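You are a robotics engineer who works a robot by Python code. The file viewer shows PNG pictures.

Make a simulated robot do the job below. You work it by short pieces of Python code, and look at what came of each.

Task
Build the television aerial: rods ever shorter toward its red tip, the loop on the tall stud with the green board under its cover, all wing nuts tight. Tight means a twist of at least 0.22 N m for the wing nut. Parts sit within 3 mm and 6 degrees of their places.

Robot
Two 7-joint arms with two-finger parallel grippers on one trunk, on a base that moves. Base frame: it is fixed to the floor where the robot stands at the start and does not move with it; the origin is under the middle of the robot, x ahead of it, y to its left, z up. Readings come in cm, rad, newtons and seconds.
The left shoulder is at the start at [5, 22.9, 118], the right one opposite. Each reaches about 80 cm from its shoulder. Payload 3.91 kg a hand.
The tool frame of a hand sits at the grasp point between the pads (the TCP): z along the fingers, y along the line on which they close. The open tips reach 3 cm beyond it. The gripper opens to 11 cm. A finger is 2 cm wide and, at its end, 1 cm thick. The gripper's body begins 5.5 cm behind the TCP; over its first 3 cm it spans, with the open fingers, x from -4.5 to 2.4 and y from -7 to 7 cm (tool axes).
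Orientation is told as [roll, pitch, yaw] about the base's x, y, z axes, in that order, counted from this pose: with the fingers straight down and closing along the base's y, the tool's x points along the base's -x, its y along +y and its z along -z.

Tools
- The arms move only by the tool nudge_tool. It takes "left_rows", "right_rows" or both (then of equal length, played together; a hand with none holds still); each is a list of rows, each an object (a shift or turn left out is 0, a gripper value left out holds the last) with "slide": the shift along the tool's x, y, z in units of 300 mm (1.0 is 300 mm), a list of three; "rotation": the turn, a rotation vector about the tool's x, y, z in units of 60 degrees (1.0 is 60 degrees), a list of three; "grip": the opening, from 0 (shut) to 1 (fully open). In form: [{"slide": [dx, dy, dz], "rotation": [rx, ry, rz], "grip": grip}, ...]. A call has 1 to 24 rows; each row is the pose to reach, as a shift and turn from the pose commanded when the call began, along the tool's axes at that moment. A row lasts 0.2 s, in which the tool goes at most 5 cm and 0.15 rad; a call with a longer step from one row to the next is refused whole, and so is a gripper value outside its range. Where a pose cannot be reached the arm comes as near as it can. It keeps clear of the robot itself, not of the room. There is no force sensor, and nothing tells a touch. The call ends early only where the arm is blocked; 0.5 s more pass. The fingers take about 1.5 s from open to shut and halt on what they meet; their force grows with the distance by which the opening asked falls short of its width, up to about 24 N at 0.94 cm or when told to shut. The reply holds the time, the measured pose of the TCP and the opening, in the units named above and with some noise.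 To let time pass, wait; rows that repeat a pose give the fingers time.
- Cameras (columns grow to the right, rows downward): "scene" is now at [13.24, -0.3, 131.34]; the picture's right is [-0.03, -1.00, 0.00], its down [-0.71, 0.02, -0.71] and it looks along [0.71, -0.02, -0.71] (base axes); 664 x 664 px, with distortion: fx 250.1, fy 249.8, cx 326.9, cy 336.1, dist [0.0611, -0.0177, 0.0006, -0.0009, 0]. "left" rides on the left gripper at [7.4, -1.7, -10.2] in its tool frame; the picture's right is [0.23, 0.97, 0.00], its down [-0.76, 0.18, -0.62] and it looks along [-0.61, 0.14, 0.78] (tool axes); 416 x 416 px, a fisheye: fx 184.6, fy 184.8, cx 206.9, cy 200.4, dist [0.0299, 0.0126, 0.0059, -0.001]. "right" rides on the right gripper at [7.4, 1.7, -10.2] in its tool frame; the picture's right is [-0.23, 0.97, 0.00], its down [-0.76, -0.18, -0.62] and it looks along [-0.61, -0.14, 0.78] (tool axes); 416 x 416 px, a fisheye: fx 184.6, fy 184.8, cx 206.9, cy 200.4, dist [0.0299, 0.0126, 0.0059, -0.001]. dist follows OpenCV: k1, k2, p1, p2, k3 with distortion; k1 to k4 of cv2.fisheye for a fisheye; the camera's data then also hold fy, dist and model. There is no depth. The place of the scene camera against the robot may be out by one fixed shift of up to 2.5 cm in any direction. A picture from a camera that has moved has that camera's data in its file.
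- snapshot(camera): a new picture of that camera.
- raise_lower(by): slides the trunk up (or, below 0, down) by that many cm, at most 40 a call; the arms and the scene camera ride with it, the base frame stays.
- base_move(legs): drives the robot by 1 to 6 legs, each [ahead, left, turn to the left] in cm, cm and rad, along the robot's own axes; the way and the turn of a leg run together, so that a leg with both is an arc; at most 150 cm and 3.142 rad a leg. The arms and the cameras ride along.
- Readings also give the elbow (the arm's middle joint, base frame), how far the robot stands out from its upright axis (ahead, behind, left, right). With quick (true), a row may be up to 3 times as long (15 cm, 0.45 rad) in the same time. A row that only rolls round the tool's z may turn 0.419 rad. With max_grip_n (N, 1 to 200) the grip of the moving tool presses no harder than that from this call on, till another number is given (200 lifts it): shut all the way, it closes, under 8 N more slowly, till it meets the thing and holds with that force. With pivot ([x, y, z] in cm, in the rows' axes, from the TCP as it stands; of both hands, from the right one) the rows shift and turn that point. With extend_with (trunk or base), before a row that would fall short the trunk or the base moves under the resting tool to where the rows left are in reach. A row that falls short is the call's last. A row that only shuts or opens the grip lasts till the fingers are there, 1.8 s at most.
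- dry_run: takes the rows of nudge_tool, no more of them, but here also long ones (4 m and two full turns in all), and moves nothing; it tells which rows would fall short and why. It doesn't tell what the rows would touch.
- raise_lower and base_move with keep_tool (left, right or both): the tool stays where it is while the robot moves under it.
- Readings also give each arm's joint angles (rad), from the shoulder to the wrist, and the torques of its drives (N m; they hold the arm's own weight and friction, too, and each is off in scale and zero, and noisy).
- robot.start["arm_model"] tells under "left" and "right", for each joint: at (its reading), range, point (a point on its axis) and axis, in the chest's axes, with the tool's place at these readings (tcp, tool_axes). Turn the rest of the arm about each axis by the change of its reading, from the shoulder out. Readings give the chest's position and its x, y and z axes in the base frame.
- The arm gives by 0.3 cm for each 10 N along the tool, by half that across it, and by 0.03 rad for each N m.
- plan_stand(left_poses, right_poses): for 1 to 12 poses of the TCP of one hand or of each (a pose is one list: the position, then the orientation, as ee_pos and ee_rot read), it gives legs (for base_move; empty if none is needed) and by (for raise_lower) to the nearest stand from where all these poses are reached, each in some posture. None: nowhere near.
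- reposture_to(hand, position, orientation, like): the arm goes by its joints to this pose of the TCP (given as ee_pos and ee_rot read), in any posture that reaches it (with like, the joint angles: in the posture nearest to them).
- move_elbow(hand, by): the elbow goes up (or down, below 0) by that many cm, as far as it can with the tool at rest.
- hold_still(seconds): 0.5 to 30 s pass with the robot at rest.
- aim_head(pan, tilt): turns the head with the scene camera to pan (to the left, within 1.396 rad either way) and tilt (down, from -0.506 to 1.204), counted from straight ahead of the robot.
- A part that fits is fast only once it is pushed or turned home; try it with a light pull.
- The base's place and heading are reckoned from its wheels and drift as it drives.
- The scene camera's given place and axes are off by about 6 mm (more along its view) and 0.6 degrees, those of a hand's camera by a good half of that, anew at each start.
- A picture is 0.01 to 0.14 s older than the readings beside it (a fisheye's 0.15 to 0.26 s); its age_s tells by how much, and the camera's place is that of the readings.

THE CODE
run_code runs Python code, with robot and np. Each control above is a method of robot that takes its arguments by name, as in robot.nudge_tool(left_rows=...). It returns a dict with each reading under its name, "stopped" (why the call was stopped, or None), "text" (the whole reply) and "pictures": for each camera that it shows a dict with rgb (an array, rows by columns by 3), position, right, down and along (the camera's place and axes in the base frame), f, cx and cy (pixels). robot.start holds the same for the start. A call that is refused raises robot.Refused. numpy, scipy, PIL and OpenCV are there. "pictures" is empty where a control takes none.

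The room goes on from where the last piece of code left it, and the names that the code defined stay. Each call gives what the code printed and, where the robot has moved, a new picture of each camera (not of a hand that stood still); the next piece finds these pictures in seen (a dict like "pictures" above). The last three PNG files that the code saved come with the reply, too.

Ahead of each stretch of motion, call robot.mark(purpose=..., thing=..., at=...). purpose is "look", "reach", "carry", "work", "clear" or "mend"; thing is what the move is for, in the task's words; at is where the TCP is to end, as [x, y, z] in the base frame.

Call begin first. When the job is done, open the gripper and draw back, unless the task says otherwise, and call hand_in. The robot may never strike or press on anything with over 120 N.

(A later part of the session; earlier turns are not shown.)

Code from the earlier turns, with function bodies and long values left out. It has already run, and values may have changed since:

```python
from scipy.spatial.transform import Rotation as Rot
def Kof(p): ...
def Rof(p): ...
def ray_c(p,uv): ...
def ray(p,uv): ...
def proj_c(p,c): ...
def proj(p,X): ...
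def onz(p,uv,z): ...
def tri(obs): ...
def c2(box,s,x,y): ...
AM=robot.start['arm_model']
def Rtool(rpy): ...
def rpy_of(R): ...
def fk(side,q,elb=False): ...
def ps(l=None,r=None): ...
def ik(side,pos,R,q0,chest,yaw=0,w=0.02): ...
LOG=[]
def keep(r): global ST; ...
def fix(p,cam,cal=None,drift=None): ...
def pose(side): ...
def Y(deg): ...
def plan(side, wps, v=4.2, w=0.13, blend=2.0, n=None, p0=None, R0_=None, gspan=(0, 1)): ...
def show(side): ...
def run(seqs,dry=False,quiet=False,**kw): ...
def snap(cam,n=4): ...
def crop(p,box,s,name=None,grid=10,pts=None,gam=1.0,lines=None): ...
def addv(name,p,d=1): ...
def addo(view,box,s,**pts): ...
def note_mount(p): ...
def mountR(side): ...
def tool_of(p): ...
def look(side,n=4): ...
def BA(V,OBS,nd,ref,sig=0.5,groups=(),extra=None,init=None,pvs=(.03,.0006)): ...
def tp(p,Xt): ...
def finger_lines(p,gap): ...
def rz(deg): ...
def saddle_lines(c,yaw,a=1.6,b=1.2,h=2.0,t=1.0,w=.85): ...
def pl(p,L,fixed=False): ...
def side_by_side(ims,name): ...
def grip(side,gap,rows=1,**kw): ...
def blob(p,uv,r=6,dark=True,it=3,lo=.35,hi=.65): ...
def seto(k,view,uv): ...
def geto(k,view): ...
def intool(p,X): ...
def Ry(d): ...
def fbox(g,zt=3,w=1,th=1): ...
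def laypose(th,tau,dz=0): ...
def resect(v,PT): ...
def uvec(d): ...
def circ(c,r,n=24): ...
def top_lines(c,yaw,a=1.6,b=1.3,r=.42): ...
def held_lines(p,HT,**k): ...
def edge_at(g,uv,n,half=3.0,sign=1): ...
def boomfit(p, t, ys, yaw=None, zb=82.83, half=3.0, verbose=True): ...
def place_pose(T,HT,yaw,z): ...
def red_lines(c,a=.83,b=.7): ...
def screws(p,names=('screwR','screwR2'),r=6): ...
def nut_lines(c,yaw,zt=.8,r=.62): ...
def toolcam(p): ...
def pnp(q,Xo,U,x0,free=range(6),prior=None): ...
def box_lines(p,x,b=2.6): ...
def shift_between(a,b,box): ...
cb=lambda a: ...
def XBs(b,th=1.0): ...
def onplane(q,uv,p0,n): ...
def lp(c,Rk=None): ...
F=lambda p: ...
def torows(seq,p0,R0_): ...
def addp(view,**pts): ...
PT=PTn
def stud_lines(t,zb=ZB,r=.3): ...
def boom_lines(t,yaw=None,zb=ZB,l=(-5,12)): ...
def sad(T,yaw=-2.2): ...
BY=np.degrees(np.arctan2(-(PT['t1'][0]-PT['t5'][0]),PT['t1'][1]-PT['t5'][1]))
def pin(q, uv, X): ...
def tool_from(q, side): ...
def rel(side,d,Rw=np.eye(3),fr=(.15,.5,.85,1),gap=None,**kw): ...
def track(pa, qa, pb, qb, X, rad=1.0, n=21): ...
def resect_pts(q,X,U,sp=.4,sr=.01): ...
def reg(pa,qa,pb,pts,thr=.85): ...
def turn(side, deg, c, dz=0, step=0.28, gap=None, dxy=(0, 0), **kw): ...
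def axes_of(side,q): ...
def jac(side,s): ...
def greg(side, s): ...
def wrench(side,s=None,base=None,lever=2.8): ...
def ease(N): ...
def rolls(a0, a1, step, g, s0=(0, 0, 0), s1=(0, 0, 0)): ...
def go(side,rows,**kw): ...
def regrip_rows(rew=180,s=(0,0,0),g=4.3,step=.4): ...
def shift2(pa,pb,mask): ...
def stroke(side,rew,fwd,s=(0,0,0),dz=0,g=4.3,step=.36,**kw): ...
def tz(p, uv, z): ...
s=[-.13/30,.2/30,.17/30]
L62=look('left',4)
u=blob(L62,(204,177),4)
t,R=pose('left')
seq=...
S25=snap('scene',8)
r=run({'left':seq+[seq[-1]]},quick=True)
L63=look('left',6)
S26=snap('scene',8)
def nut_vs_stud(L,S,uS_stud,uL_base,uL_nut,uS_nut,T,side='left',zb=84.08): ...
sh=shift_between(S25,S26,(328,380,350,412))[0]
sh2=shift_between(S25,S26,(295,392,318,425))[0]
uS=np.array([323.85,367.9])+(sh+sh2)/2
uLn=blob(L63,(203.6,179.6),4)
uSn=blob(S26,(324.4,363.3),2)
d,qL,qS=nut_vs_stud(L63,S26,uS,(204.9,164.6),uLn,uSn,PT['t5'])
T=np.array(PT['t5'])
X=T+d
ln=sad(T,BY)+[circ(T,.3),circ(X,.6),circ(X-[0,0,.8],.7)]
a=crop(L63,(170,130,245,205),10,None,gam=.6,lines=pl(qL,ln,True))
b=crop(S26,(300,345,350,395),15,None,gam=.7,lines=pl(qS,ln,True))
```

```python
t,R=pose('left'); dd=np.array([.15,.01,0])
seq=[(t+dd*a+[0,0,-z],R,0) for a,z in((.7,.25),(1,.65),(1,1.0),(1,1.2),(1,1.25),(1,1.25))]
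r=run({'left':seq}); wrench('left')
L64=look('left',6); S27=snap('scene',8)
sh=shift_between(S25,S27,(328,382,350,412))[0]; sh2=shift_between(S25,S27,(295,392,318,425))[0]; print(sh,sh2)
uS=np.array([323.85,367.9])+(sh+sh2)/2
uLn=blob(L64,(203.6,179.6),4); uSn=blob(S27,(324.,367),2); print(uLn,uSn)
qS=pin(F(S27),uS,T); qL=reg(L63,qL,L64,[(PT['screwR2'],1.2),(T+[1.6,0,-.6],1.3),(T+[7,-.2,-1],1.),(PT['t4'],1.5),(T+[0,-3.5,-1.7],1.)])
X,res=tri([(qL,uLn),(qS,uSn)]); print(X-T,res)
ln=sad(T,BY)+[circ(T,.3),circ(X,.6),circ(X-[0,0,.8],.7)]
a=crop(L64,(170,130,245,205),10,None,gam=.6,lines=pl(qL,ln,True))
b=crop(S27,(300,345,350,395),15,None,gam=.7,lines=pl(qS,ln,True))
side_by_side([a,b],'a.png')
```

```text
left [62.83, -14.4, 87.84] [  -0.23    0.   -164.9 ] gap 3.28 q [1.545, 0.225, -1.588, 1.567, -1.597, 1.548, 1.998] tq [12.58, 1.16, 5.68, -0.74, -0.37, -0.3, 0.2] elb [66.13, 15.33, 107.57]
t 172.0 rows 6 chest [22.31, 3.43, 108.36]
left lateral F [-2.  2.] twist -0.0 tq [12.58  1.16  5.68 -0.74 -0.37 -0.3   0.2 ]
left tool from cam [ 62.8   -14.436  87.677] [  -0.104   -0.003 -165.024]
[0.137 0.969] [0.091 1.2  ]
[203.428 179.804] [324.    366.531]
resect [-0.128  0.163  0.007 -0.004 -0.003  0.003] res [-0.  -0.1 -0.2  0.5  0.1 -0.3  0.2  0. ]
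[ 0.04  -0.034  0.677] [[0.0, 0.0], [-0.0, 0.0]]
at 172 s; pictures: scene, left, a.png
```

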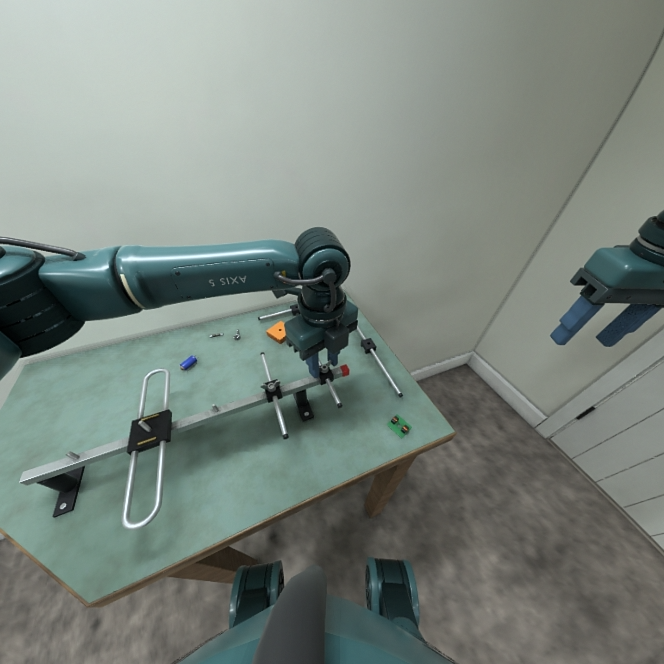

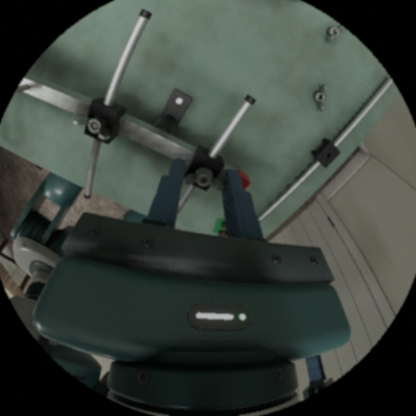

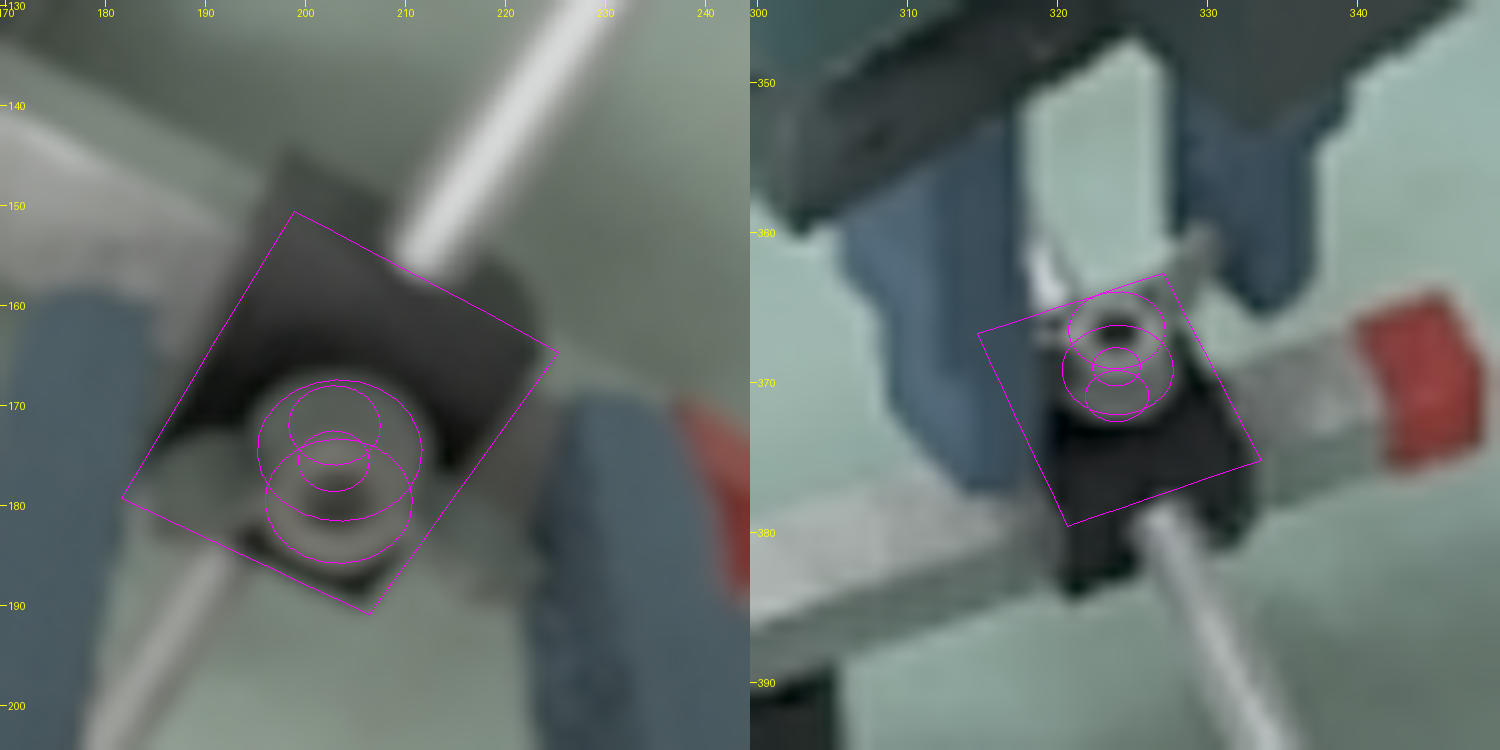

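```python
robot.mark(purpose='work',thing='wing nut on the shortest rod',at=[62.75,-14.4,87.6])
NC=np.array([-.15,.03,2.8])
r=turn('left',282,NC,dz=.13,dxy=(-.03,.03),step=.3); wrench('left'); TOT=282
L65=look('left',6); print(blob(L65,(203.6,179.6),4),fk('left',ST['left_joint angles'])[0],fk('left',LOG[-2]['left_joint angles'])[0])
crop(L65,(170,130,245,205),10,'a.png',gam=.6)
```

```text
left [62.8, -14.24, 87.7] [ -0.74  -0.11 -87.2 ] gap 3.28 q [1.55, 0.229, -1.609, 1.569, -1.58, 1.524, -2.927] tq [12.16, 1.28, 5.39, -1.09, -0.86, -0.45, 0.15] elb [65.91, 15.63, 107.87]
t 176.2 rows 19 chest [22.25, 3.35, 108.55]
left lateral F [-4.1  3. ] twist -0.05 tq [12.16  1.28  5.39 -1.09 -0.86 -0.45  0.15]
left tool from cam [ 62.678 -14.373  87.495] [ -0.587  -0.095 -87.03 ]
[203.525 178.63 ] [ 44.231  -0.855 -21.044] [ 44.41   -0.889 -20.57 ]
at 176 s; pictures: scene, left, a.png
```

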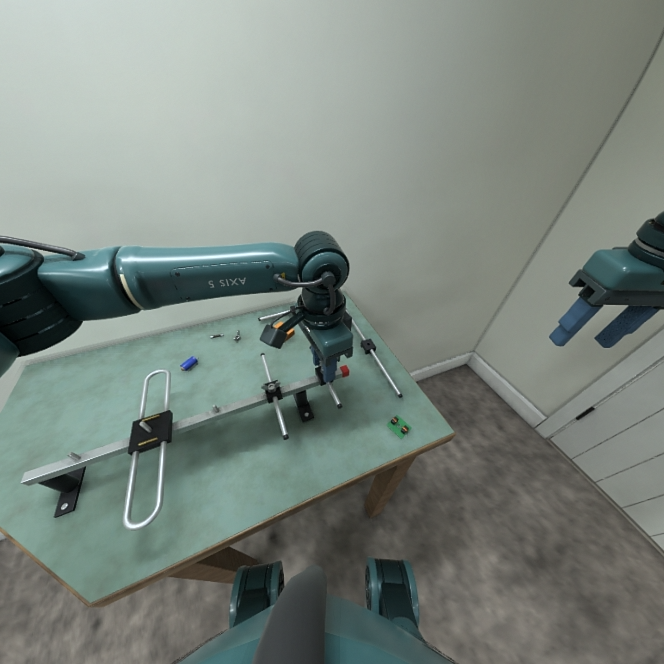

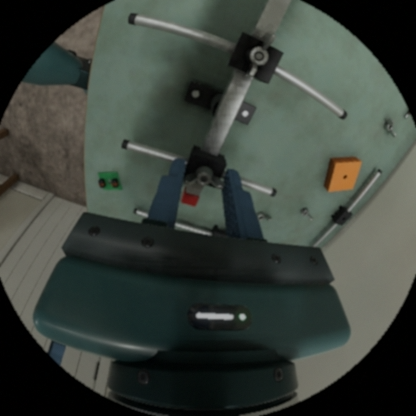

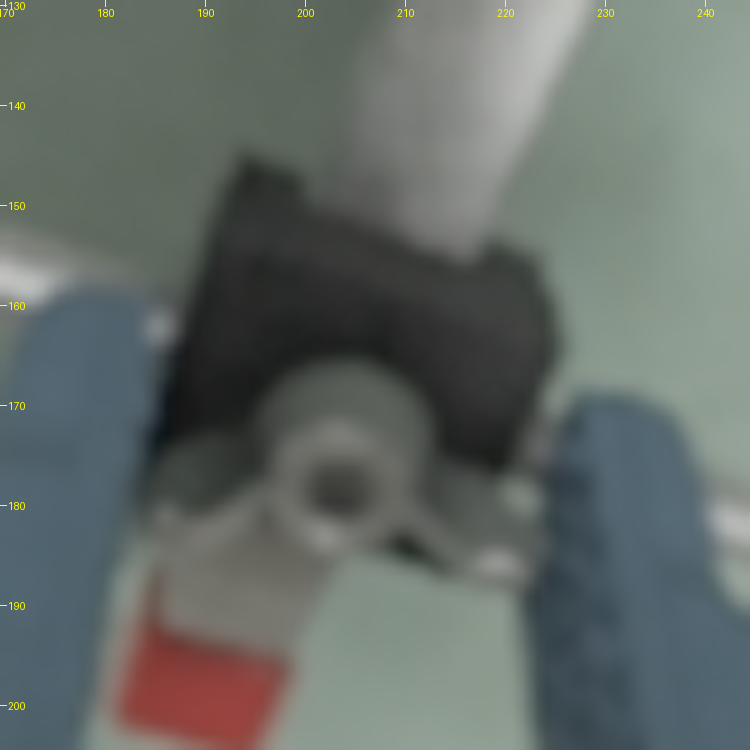

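```python
def longstroke(side,rew,fwd,s=(0,0,0),dz=.08,g=4.3):
    rows=regrip_rows(rew,s,g,.41); go(side,rows,quick=bool(np.abs(s).max()>0))
    if fwd:
        go(side,rolls(0,fwd,.38,0,(0,0,0),(0,0,dz)),quick=True)
    return wrench(side)
longstroke('left',295,0,(-.06,-.07,.08))
L66=look('left',4)
crop(L66,(170,135,245,205),10,'a.png',gam=.6)
```

```text
left [62.82, -14.38, 87.37] [   0.17   -0.34 -151.83] gap 1.34 q [1.541, 0.229, -1.595, 1.574, -1.597, 1.536, 2.229] tq [12.81, 0.93, 6.47, 0.1, 0.13, -0.02, 0.17] elb [66.02, 15.68, 107.59]
t 181.3 fk [ 44.232  -0.882 -20.948] rows 17
left lateral F [0.1 0.3] twist -0.03 tq [12.81  0.93  6.47  0.1   0.13 -0.02  0.17]
left tool from cam [ 62.767 -14.303  87.331] [   0.061   -0.3   -151.944]
at 181 s; pictures: scene, left, a.png
```

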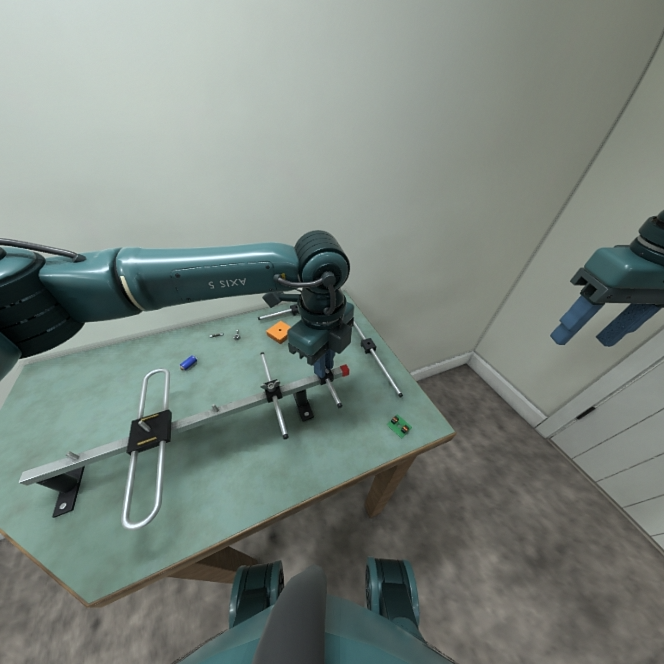

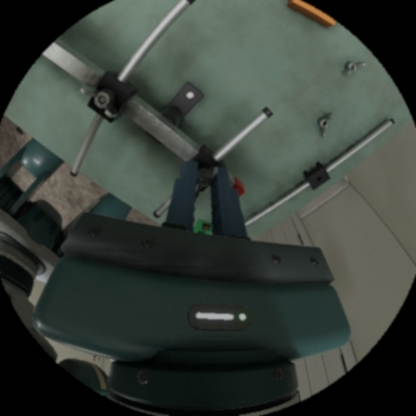

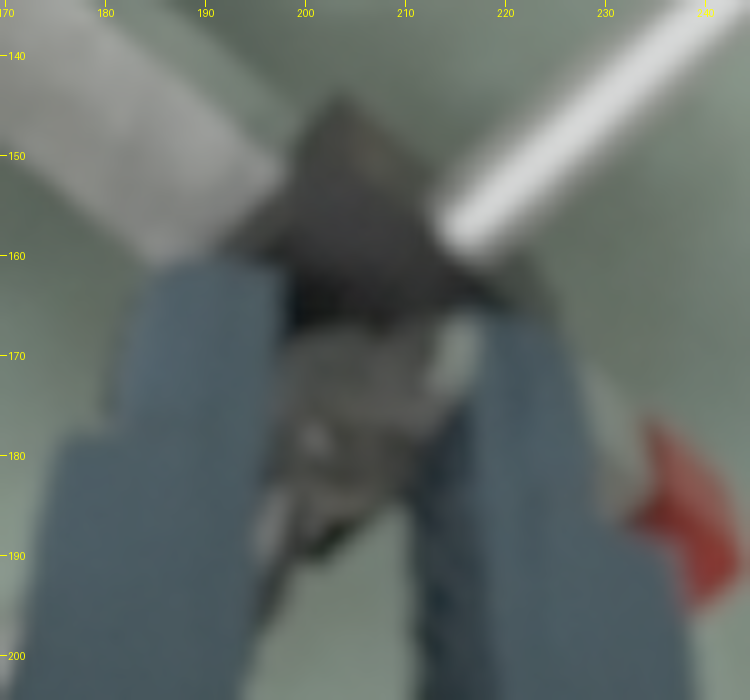

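```python
go('left',rolls(0,296,.38,0)); F_,tw=wrench('left'); TOT+=296
def spin(side,n,amp=338):
    global TOT
    for k in range(n):
        go(side,regrip_rows(amp,(0,0,0),4.3,.41)); go(side,rolls(0,amp,.39,0)); F_,tw=wrench(side); TOT+=amp
        if tw<-.14 or ST[side+'_finger_gap']>1.45: print('stop'); break
    print('TOT',TOT)
if tw>-.14: spin('left',1)
L67=look('left',4)
crop(L67,(170,135,245,205),10,'a.png',gam=.6)
```

```text
left [62.78, -14.38, 87.28] [ -0.34  -0.11 -87.95] gap 1.35 q [1.55, 0.227, -1.618, 1.573, -1.587, 1.517, -2.937] tq [15.34, 1.67, 6.69, -0.6, -0.53, -0.04, 0.14] elb [66.01, 15.14, 107.95]
t 184.9 fk [ 44.177  -0.892 -21.33 ] rows 16
left lateral F [-2.9  0.9] twist -0.06 tq [15.34  1.67  6.69 -0.6  -0.53 -0.04  0.14]
left [62.82, -14.35, 87.32] [  -0.4    -0.34 -109.89] gap 1.4 q [1.522, 0.23, -1.581, 1.573, -1.611, 1.545, 2.96] tq [13.5, 0.35, 6.47, -1.1, -0.35, 0.0, 0.17] elb [65.93, 15.54, 107.22]
t 190.8 fk [ 44.186  -0.871 -21.248] rows 19
left [62.8, -14.37, 87.23] [ -0.57  -0.4  -87.95] gap 1.37 q [1.541, 0.232, -1.607, 1.574, -1.588, 1.518, -2.941] tq [14.81, 2.2, 6.58, -0.78, -0.47, 0.46, 0.14] elb [65.91, 15.56, 107.76]
t 194.6 fk [ 44.148  -0.898 -21.332] rows 17
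left lateral F [-3.  -1.4] twist -0.06 tq [14.81  2.2   6.58 -0.78 -0.47  0.46  0.14]
TOT 916
left tool from cam [ 62.749 -14.468  87.26 ] [ -0.675  -0.383 -88.002]
at 195 s; pictures: scene, left, a.png
```

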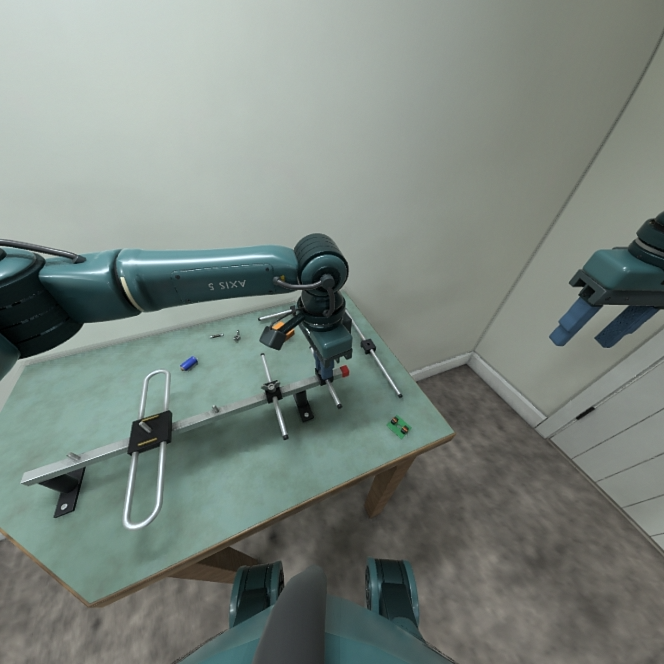

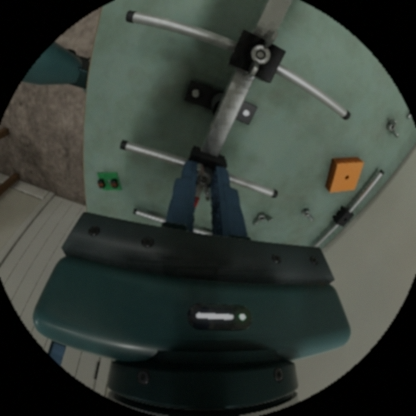

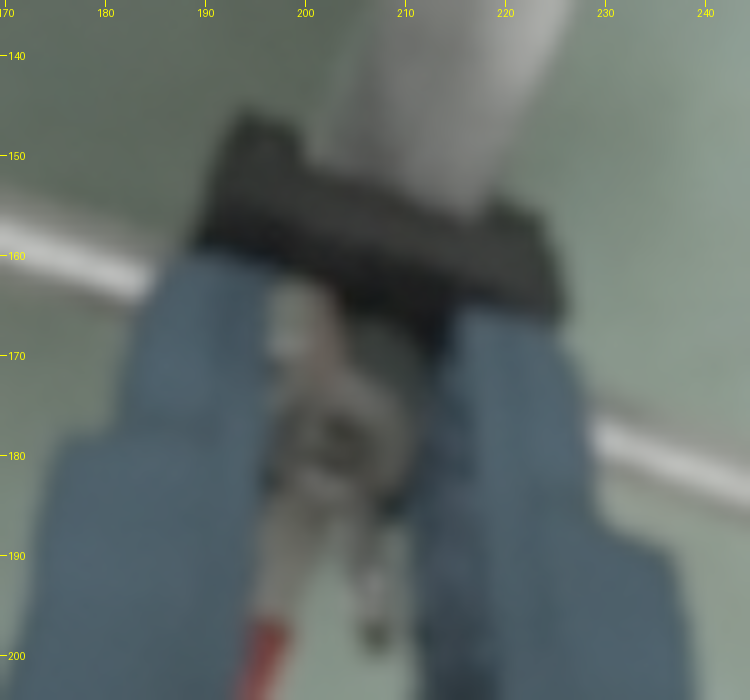

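```python
TOT=888+22; spin('left',1)
if wrench('left')[1]>-.14 and ST['left_finger_gap']<1.45:
    go('left',regrip_rows(338,(0,0,0),4.3,.41)); TOT+=22
    go('left',rolls(0,160,.36,0)); wrench('left'); TOT+=160
print(TOT)
L68=look('left',4)
crop(L68,(170,135,245,205),10,'a.png',gam=.6)
```

```text
left [62.73, -14.34, 87.26] [  -0.11   -0.4  -110.12] gap 1.38 q [1.543, 0.229, -1.602, 1.576, -1.595, 1.527, 2.964] tq [13.64, 0.81, 6.01, 0.1, 0.04, -0.01, 0.24] elb [65.96, 15.5, 107.63]
t 200.7 fk [ 44.179  -0.939 -21.092] rows 19
left [62.77, -14.36, 87.43] [ -0.63  -0.23 -88.29] gap 1.37 q [1.546, 0.227, -1.609, 1.569, -1.585, 1.522, -2.944] tq [14.09, 0.96, 6.16, -1.01, -0.42, 0.05, 0.13] elb [66.17, 15.41, 107.78]
t 204.5 fk [ 44.2    -0.95  -21.201] rows 17
left lateral F [-2.4  0.4] twist -0.07 tq [14.09  0.96  6.16 -1.01 -0.42  0.05  0.13]
TOT 1248
left lateral F [-2.4  0.4] twist -0.07 tq [14.09  0.96  6.16 -1.01 -0.42  0.05  0.13]
left [62.72, -14.37, 87.46] [  -0.63   -0.57 -109.89] gap 1.32 q [1.527, 0.23, -1.588, 1.573, -1.602, 1.538, 2.958] tq [13.82, 0.43, 6.51, -1.07, -0.42, -0.04, 0.21] elb [65.92, 15.42, 106.97]
t 210.5 fk [ 44.114  -0.907 -21.275] rows 19
left [62.64, -14.54, 87.31] [ 0.4   0.34 89.9 ] gap 1.31 q [1.538, 0.227, -1.6, 1.571, -1.597, 1.527, 0.168] tq [14.05, 1.88, 5.65, -0.26, -0.24, 0.52, 0.13] elb [65.97, 15.16, 107.74]
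t 212.9 fk [ 44.216  -1.003 -21.226] rows 10
left lateral F [-2.  -1.8] twist -0.07 tq [14.05  1.88  5.65 -0.26 -0.24  0.52  0.13]
1430
left tool from cam [ 62.724 -14.666  87.398] [ 0.377  0.341 89.831]
at 213 s; pictures: scene, left, a.png
```

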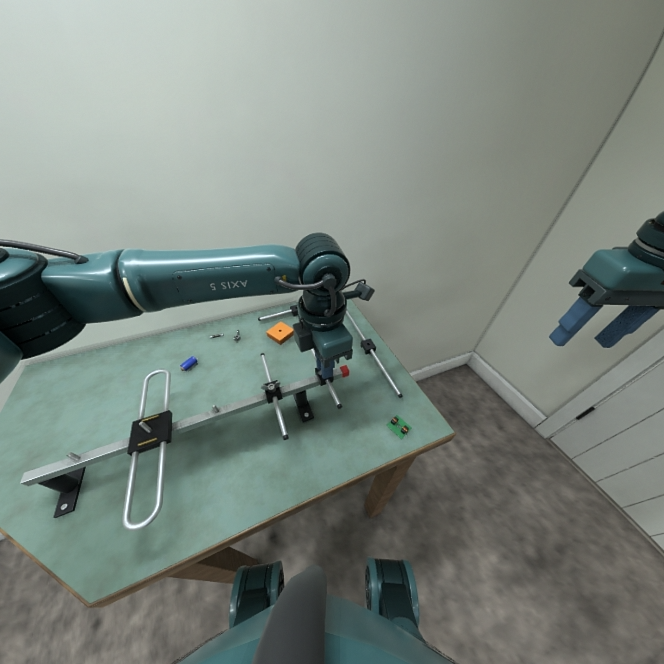

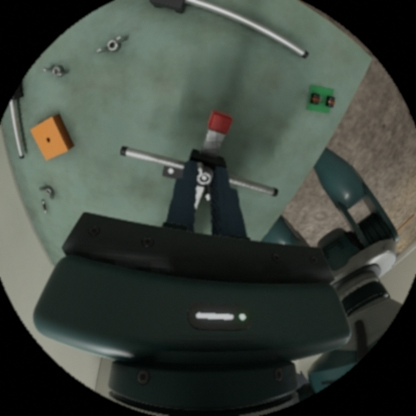

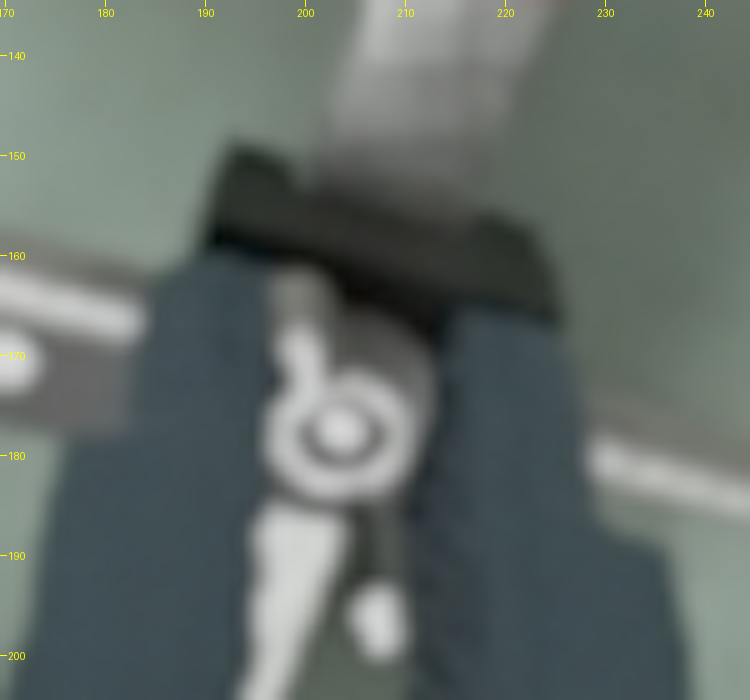

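```python
def tighten(side,first=35,nxt=20,n=6,force=20,lim=.40):
    global TOT
    sg=1
    for k in range(n):
        d=first if k==0 else (nxt if tw_>.13 else 35)
        room=np.degrees(ST[side+'_joint angles'][6]+2.96)
        d=min(d,room)
        if d<4: print('no room'); return False
        go(side,rolls(0,d,.16,0),max_grip_n=force); tw_=-wrench(side)[1]; TOT+=d; print('TOT',TOT)
        if tw_>lim or ST[side+'_finger_gap']>1.6: return True
    return False
print(tighten('left'))
L69=look('left',4)
crop(L69,(170,135,245,205),10,'a.png',gam=.6)
```

```text
left [62.63, -14.5, 87.33] [ 0.34  0.69 55.18] gap 1.34 q [1.538, 0.227, -1.6, 1.567, -1.59, 1.525, -0.442] tq [13.65, 2.17, 6.27, -0.84, -0.47, 0.37, -0.17] elb [65.86, 15.47, 107.43]
t 214.5 fk [ 44.213  -1.031 -21.228] rows 6
left lateral F [-2.9 -1. ] twist -0.38 tq [13.65  2.17  6.27 -0.84 -0.47  0.37 -0.17]
TOT 1465
left [62.62, -14.49, 87.33] [ 0.11  0.63 35.7 ] gap 1.37 q [1.539, 0.229, -1.604, 1.571, -1.592, 1.525, -0.78] tq [14.02, 2.39, 5.84, -1.06, -0.71, 0.98, -0.44] elb [66.08, 15.35, 107.85]
t 215.7 fk [ 44.179  -0.902 -21.316] rows 4
left lateral F [-4.5 -3.6] twist -0.64 tq [14.02  2.39  5.84 -1.06 -0.71  0.98 -0.44]
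TOT 1485
True
left tool from cam [ 62.67  -14.384  87.421] [ 0.099  0.638 35.732]
at 216 s; pictures: scene, left, a.png
```

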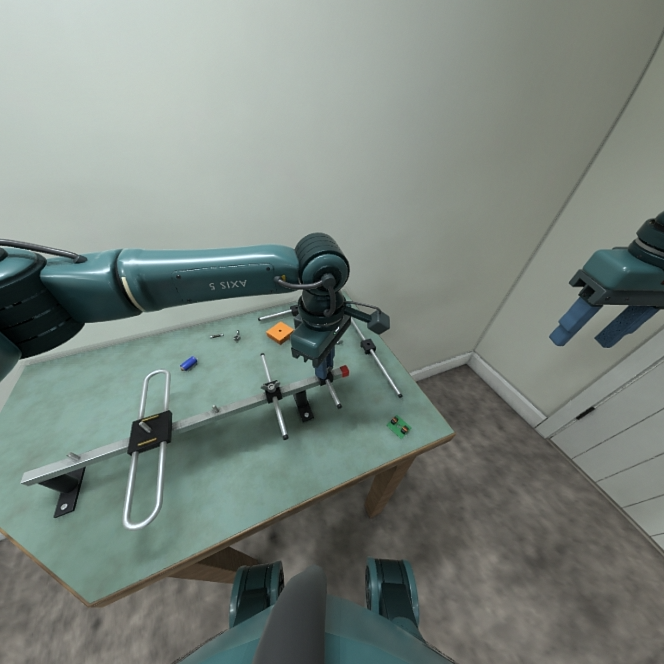

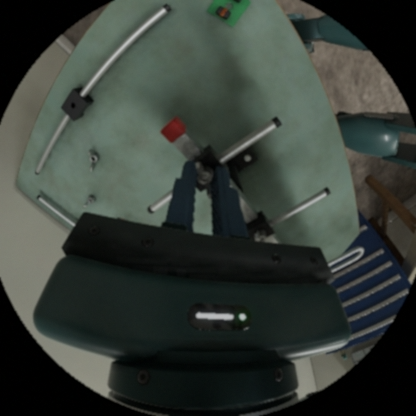

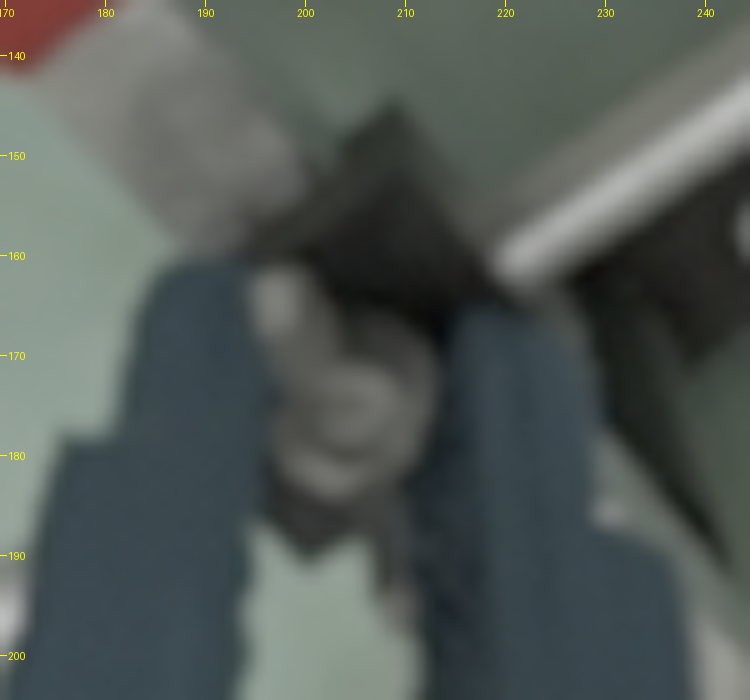

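```python
def lean(yaw,deg): # roll about the tool's x
    return Y(yaw)@Rot.from_euler('x',deg,degrees=True).as_matrix()
print(lean(-90,10)[:,2],lean(-90,-10)[:,2]); print(AM['right']['range'],AM['right']['axis'][6])
POS={'A':([73.6,-29.6,79.1],Y(-4.5)),'s1':([67.3,23.9,87],Y(-2)),'B':([90.7,-21.2,79.3],lean(-90,-10)),'s3':([66.6,5,86],lean(-2,-10)),
 'board':([50.7,-24.55,79],Y(18)),'board2':([50.7,-24.55,79],Y(-162)),'s2':([63.7,14.5,88],Y(-2)),'s2b':([63.7,14.5,88],Y(-182)),'cover':([83.9,-11,79.3],Y(-62)),'n4':([87,-.5,79.1],Y(-60)),'n1t':([64,24,87.5],Y(-90))}
q0=np.array(ST['right_joint angles'])
for (bx,by,h,cz) in((22.4,3.6,.25,108.4),(22.4,3.6,.4,108.4),(22.4,3.6,.3,114),(22.4,6,.35,112)):
    print(bx,by,h,cz)
    for k,(p,R) in POS.items():
        qq=q0.copy(); qq[6]=0 if k in('board2','s2b') else -1.5
        q,e=ik('right',p,R,qq,np.array([bx,by-.2,cz]),h); print('  ',k,q.round(2),round(e,2))
```

```text
[-0.174 -0.    -0.985] [ 0.174  0.    -0.985]
[[-1.15192, 2.96706], [-0.40143, 2.56563], [-2.56563, 2.56563], [0.03491, 2.51327], [-2.86234, 2.86234], [-2.00713, 2.00713], [-3.00197, 3.00197]] [-0.0002, 0.0004, -1.0]
22.4 3.6 0.25 108.4
   A [ 1.36  1.34 -1.65  1.68 -1.65  1.3  -2.46] 0.0
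   s1 [ 1.51 -0.08 -1.56  1.11 -1.63  1.56 -1.66] 0.0
   B [ 1.35  0.8  -1.53  0.99 -1.71  1.23 -1.11] 0.0
   s3 [ 1.42  0.66 -1.51  1.89 -1.68  1.41 -1.62] 0.0
   board [ 2.12  1.93 -2.55  2.49 -2.01  1.47 -2.53] 1.13
   board2 [ 2.12  1.93 -2.55  2.49 -2.01  1.47  0.62] 1.13
   s2 [ 1.51  0.25 -1.54  1.64 -1.63  1.59 -1.46] 0.0
   s2b [ 1.48  0.25 -1.51  1.64 -1.65  1.61  1.68] 0.0
   cover [ 1.37  0.72 -1.55  1.21 -1.68  1.41 -1.3 ] 0.0
   n4 [ 1.39  0.34 -1.56  0.81 -1.66  1.41 -1.37] 0.0
   n1t [ 1.5  -0.07 -1.53  1.24 -1.65  1.59 -0.01] 0.0
22.4 3.6 0.4 108.4
   A [ 1.39  1.6  -1.73  1.78 -1.64  1.24 -2.47] 0.0
   s1 [ 1.5   0.15 -1.55  1.32 -1.64  1.56 -1.53] 0.0
   B [ 1.33  1.08 -1.55  1.19 -1.7   1.2  -1.03] 0.0
   s3 [ 1.41  0.88 -1.51  2.04 -1.69  1.39 -1.55] 0.0
   board [ 2.05  2.32 -2.37  2.49 -2.03  1.6  -2.75] 2.4
   board2 [ 2.09  2.35 -2.39  2.49 -2.05  1.64  0.37] 2.4
   s2 [ 1.5   0.45 -1.53  1.8  -1.63  1.59 -1.36] 0.0
   s2b [ 1.47  0.45 -1.5   1.8  -1.65  1.62  1.78] 0.0
   cover [ 1.35  0.98 -1.56  1.4  -1.66  1.38 -1.23] 0.0
   n4 [ 1.37  0.64 -1.55  1.09 -1.67  1.41 -1.24] 0.0
   n1t [ 1.49  0.14 -1.52  1.43 -1.66  1.6   0.11] 0.0
22.4 3.6 0.3 114
   A [ 1.26  1.36 -1.71  1.64 -1.67  1.13 -2.46] 0.0
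   s1 [ 1.41 -0.02 -1.6   1.15 -1.7   1.48 -1.63] 0.0
   B [ 1.25  0.83 -1.54  0.96 -1.71  1.12 -1.11] 0.0
   s3 [ 1.32  0.72 -1.57  1.9  -1.8   1.31 -1.61] 0.0
   board [ 1.15  1.72 -1.98  2.45 -2.23  1.03 -2.25] 0.0
   board2 [ 1.27  1.73 -2.09  2.45 -2.23  1.05  0.87] 0.0
   s2 [ 1.4   0.31 -1.59  1.67 -1.74  1.52 -1.44] 0.0
   s2b [ 1.34  0.31 -1.51  1.67 -1.79  1.58  1.69] 0.0
   cover [ 1.27  0.76 -1.57  1.19 -1.7   1.29 -1.31] 0.0
   n4 [ 1.29  0.39 -1.57  0.8  -1.68  1.31 -1.37] 0.0
   n1t [ 1.37 -0.   -1.55  1.28 -1.77  1.54  0.01] 0.0
22.4 6 0.35 112
   A [ 1.31  1.5  -1.74  1.67 -1.63  1.14 -2.53] 0.0
   s1 [ 1.44  0.15 -1.58  1.35 -1.69  1.51 -1.56] 0.0
   B [ 1.27  0.99 -1.54  1.05 -1.68  1.13 -1.12] 0.0
   s3 [ 1.35  0.87 -1.55  2.01 -1.76  1.32 -1.61] 0.0
   board [ 1.18  1.95 -1.98  2.48 -2.15  1.01 -2.43] 0.0
   board2 [ 1.44  2.   -2.17  2.48 -2.15  1.11  0.64] 0.0
   s2 [ 1.43  0.46 -1.57  1.81 -1.7   1.54 -1.4 ] 0.0
   s2b [ 1.38  0.46 -1.5   1.81 -1.74  1.6   1.73] 0.0
   cover [ 1.29  0.92 -1.57  1.3  -1.68  1.31 -1.31] 0.0
   n4 [ 1.31  0.58 -1.56  0.99 -1.68  1.34 -1.32] 0.0
   n1t [ 1.4   0.15 -1.53  1.46 -1.74  1.57  0.08] 0.0
at 216 s; pictures: none, as the robot has not moved
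```

```python
a=crop(L68,(295,75,345,125),12,None,gam=.8); b=crop(L67,(85,158,131,204),13,None,gam=.8); c=crop(S25,(380,405,420,445),15,None,gam=.8)
side_by_side([a,b,c],'a.png')
a=crop(L68,(25,108,85,168),10,None,gam=.8); b=crop(L67,(320,148,372,200),11,None,gam=.8); c=crop(S25,(115,400,185,460),10,None,gam=.7)
side_by_side([a,b,c],'b.png')
```

```text
at 216 s; pictures: a.png, b.png
```

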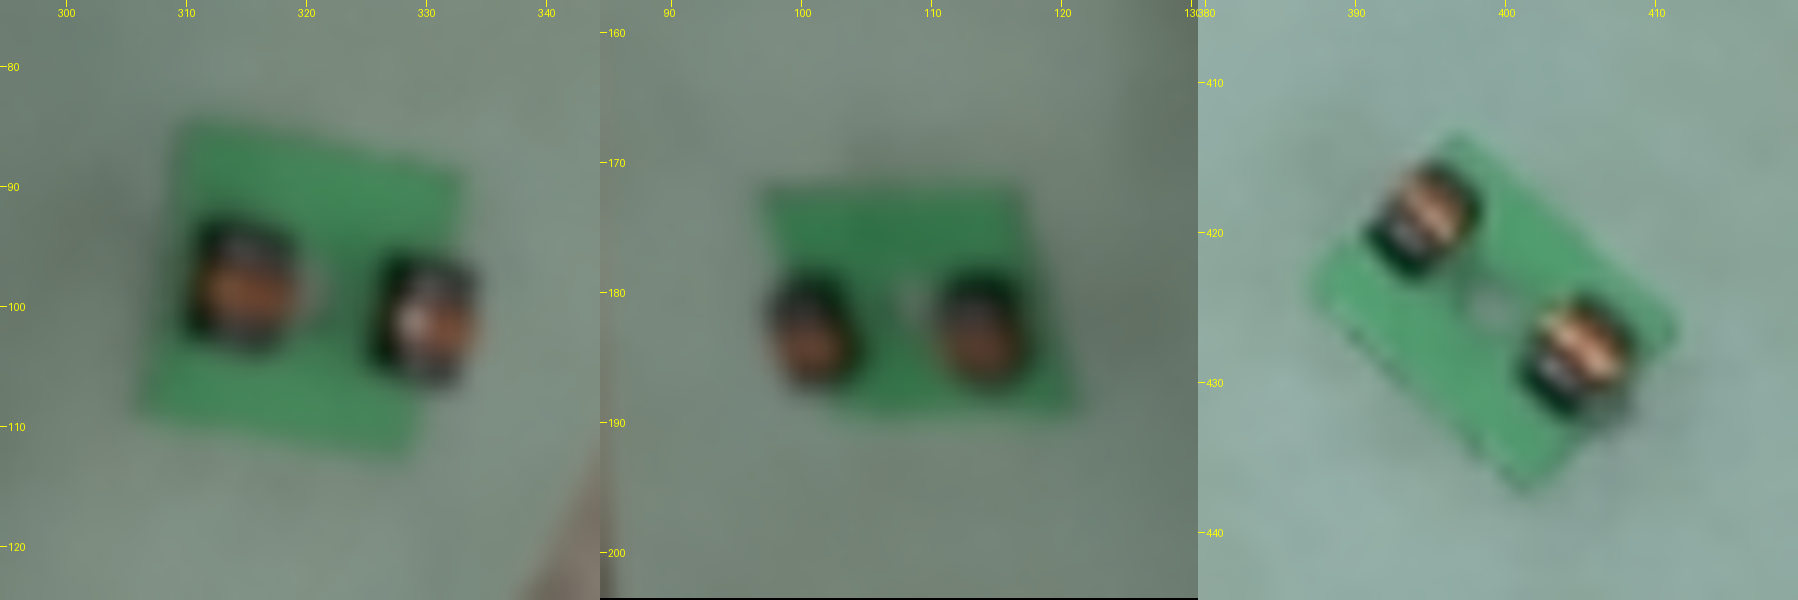

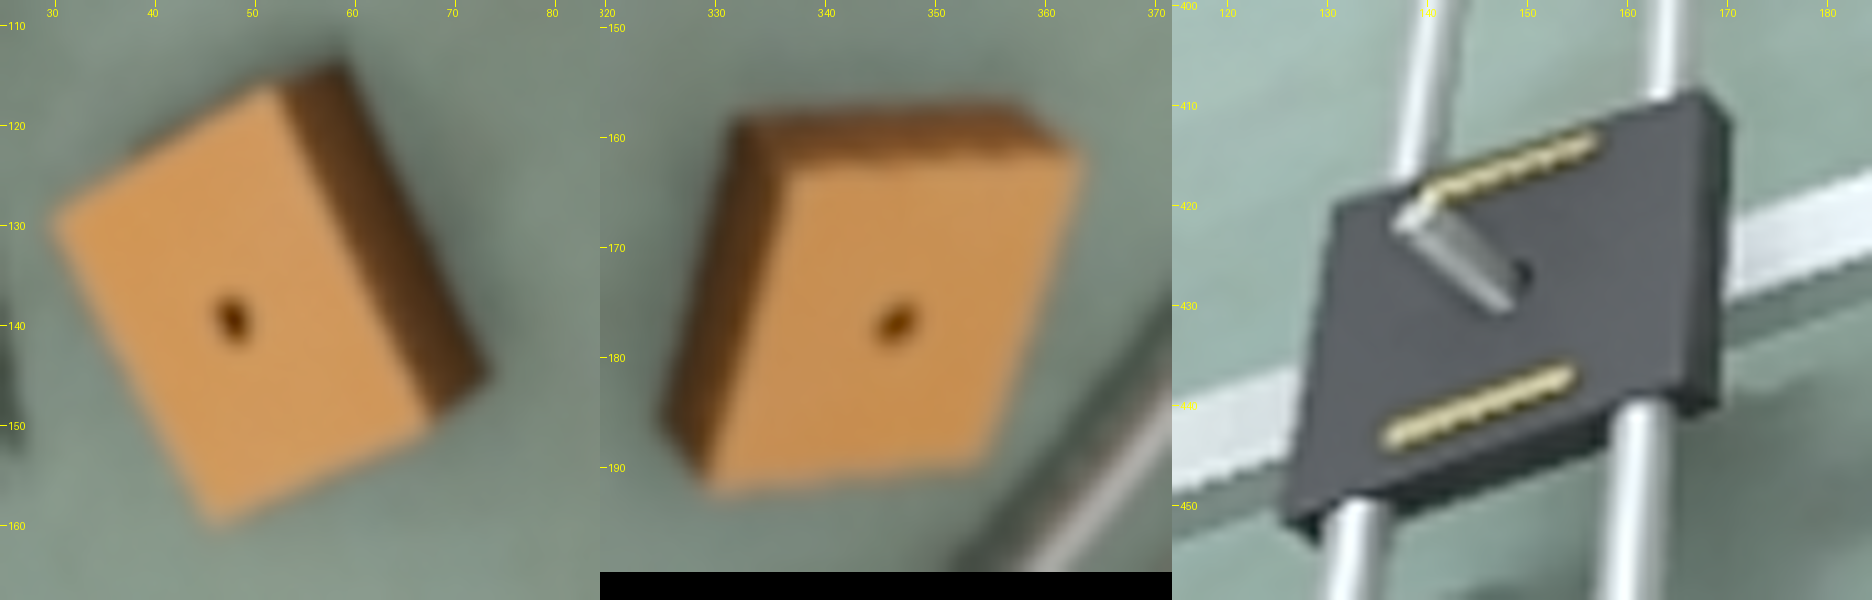

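```python
def rect(q,U,z):
    P=np.array([onz(q,u,z) for u in U]); E=np.roll(P,-1,0)-P
    print('ctr',P.mean(0).round(2),'sides',np.linalg.norm(E,axis=1).round(2),'dirs',np.degrees(np.arctan2(E[:,1],E[:,0])).round(1)); return P
qS25=pin(F(S25),(323.85,367.9),PT['t5'])
rect(F(L68),[(309.3,84),(333.5,88.8),(328.5,113),(305.5,109)],76.1)
rect(F(L67),[(96.3,171.5),(117.2,171.5),(121.8,189.3),(101.3,190)],76.1)
rect(qS25,[(396.8,413.2),(412,426),(401.3,437.5),(386.5,423.5)],76.1)
print('cover')
rect(F(L68),[(29.3,129),(52,115.6),(68,150.5),(46,160.6)],77.56)
rect(F(L67),[(336.7,163),(363.7,161.5),(354.7,189.5),(329,192.5)],77.56)
for a,b in (((52,115.6),(336.7,163)),):
    pass
print(tri([(F(L68),(47.8,139.5)),(F(L67),(346.3,177)),(qS25,(280.5,328.5))]))
print('box'); qS2=pin(F(S25),(138.7,421.3),PT['t2'])
rect(qS2,[(130.6,419.6),(167,408.3),(165.3,438),(125.3,451.5)],84.05)
rect(qS2,[(140,419),(156.5,413.5),(154.3,437),(135.8,443.3)],84.2)
print(proj(qS2,[63.68,14.55,84.05]))
```

```text
ctr [ 50.29 -24.14  76.1 ] sides [3.59 3.21 3.55 3.13] dirs [-165.6  103.8   13.2  -75.6]
ctr [ 50.07 -23.82  76.1 ] sides [3.63 3.17 3.82 3.44] dirs [  12.3  -77.5 -163.6   99.4]
ctr [ 50.52 -24.49  76.1 ] sides [3.45 3.29 3.44 3.18] dirs [-162.1  107.1   16.1  -72.6]
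cover
ctr [ 84.26 -12.46  77.56] sides [5.29 5.19 5.21 5.3 ] dirs [-156.8  112.2   24.5  -67. ]
ctr [ 84.09 -12.42  77.56] sides [5.17 5.16 5.24 5.16] dirs [  23.4  -65.  -156.6  114.3]
(array([ 84.83 , -12.105,  76.879]), [[0.8, 0.2], [1.9, -2.5], [1.9, -0.8]])
box
ctr [63.5  14.37 84.05] sides [5.05 5.26 5.07 5.23] dirs [-92.9 177.9  86.7  -2.3]
ctr [63.57 14.41 84.2 ] sides [2.26 4.08 2.36 4.02] dirs [-91.3 177.6  87.3  -3.8]
[146.257 427.963]
at 216 s; pictures: none, as the robot has not moved
```

```python
for k,(p,R) in POS.items():
    qq=q0.copy(); qq[6]=0 if k in('board2','s2b') else -1.5
    q,e=ik('right',p,R,qq,np.array([22.4,3.4,113.5]),.27); print('  ',k,q.round(2),round(e,2))
robot.mark(purpose='clear',thing='wing nut on the shortest rod',at=[62.7,-14.4,92.4])
grip('left',2.6,max_grip_n=200)
r=keep(robot.raise_lower(by=5)); show('left'); print(ST['chest position'])
assert ST['left_ee_pos'][2]>91.5
robot.mark(purpose='reach',thing='longest rod',at=[73.6,-29.6,79.1])
r=keep(robot.base_move(legs=[[0,0,.66]])); show('left'); show('right'); print(ST['robot x, y, heading'],ST['chest position'])
```

```text
A [ 1.26  1.32 -1.69  1.63 -1.68  1.16 -2.46] 0.0
   s1 [ 1.42 -0.06 -1.6   1.11 -1.7   1.48 -1.66] 0.0
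   B [ 1.26  0.78 -1.54  0.92 -1.71  1.13 -1.12] 0.0
   s3 [ 1.33  0.67 -1.56  1.88 -1.78  1.32 -1.63] 0.0
   board [ 1.17  1.69 -1.96  2.45 -2.2   1.07 -2.27] 0.0
   board2 [ 1.25  1.7  -2.03  2.45 -2.2   1.07  0.87] 0.0
   s2 [ 1.42  0.27 -1.59  1.64 -1.72  1.52 -1.46] 0.0
   s2b [ 1.35  0.27 -1.52  1.64 -1.78  1.58  1.67] 0.0
   cover [ 1.28  0.71 -1.57  1.16 -1.7   1.31 -1.32] 0.0
   n4 [ 1.3   0.33 -1.57  0.74 -1.68  1.33 -1.4 ] 0.0
   n1t [ 1.39 -0.05 -1.55  1.24 -1.75  1.54 -0.01] 0.0
left [62.96, -14.34, 87.39] [ 0.11  0.69 35.12] gap 2.59 q [1.539, 0.232, -1.602, 1.571, -1.592, 1.525, -0.794] tq [13.4, 0.52, 6.25, 0.16, 0.1, -0.04, 0.16] elb [66.09, 15.58, 107.52]
left [62.98, -14.27, 92.45] [ 0.11  0.69 35.12] gap 2.59 q [1.562, 0.232, -1.614, 1.574, -1.571, 1.518, -0.792] tq [13.73, 0.57, 6.39, -0.28, 0.19, 0.09, 0.21] elb [66.11, 15.69, 112.84]
[22.24, 3.37, 113.18]
left [64.97, 15.29, 92.37] [ 0.06  0.74 74.31] gap 2.59 q [1.562, 0.234, -1.614, 1.574, -1.571, 1.518, -0.792] tq [13.47, 0.16, 6.13, -0.19, 0.15, 0.07, 0.21] elb [48.45, 40.37, 113.03]
right [72.21, -21.44, 102.76] [ 0.06  0.23 12.2 ] gap 5.18 q [1.667, 1.299, -1.405, 1.855, -1.47, 1.812, -2.496] tq [9.42, -0.42, 5.39, -0.35, -0.02, -0.02, -0.06] elb [51.6, -42.3, 114.36]
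[21.93, 3.57, 0.292] [22.24, 3.41, 113.18]
at 219 s; pictures: scene, right, left
```

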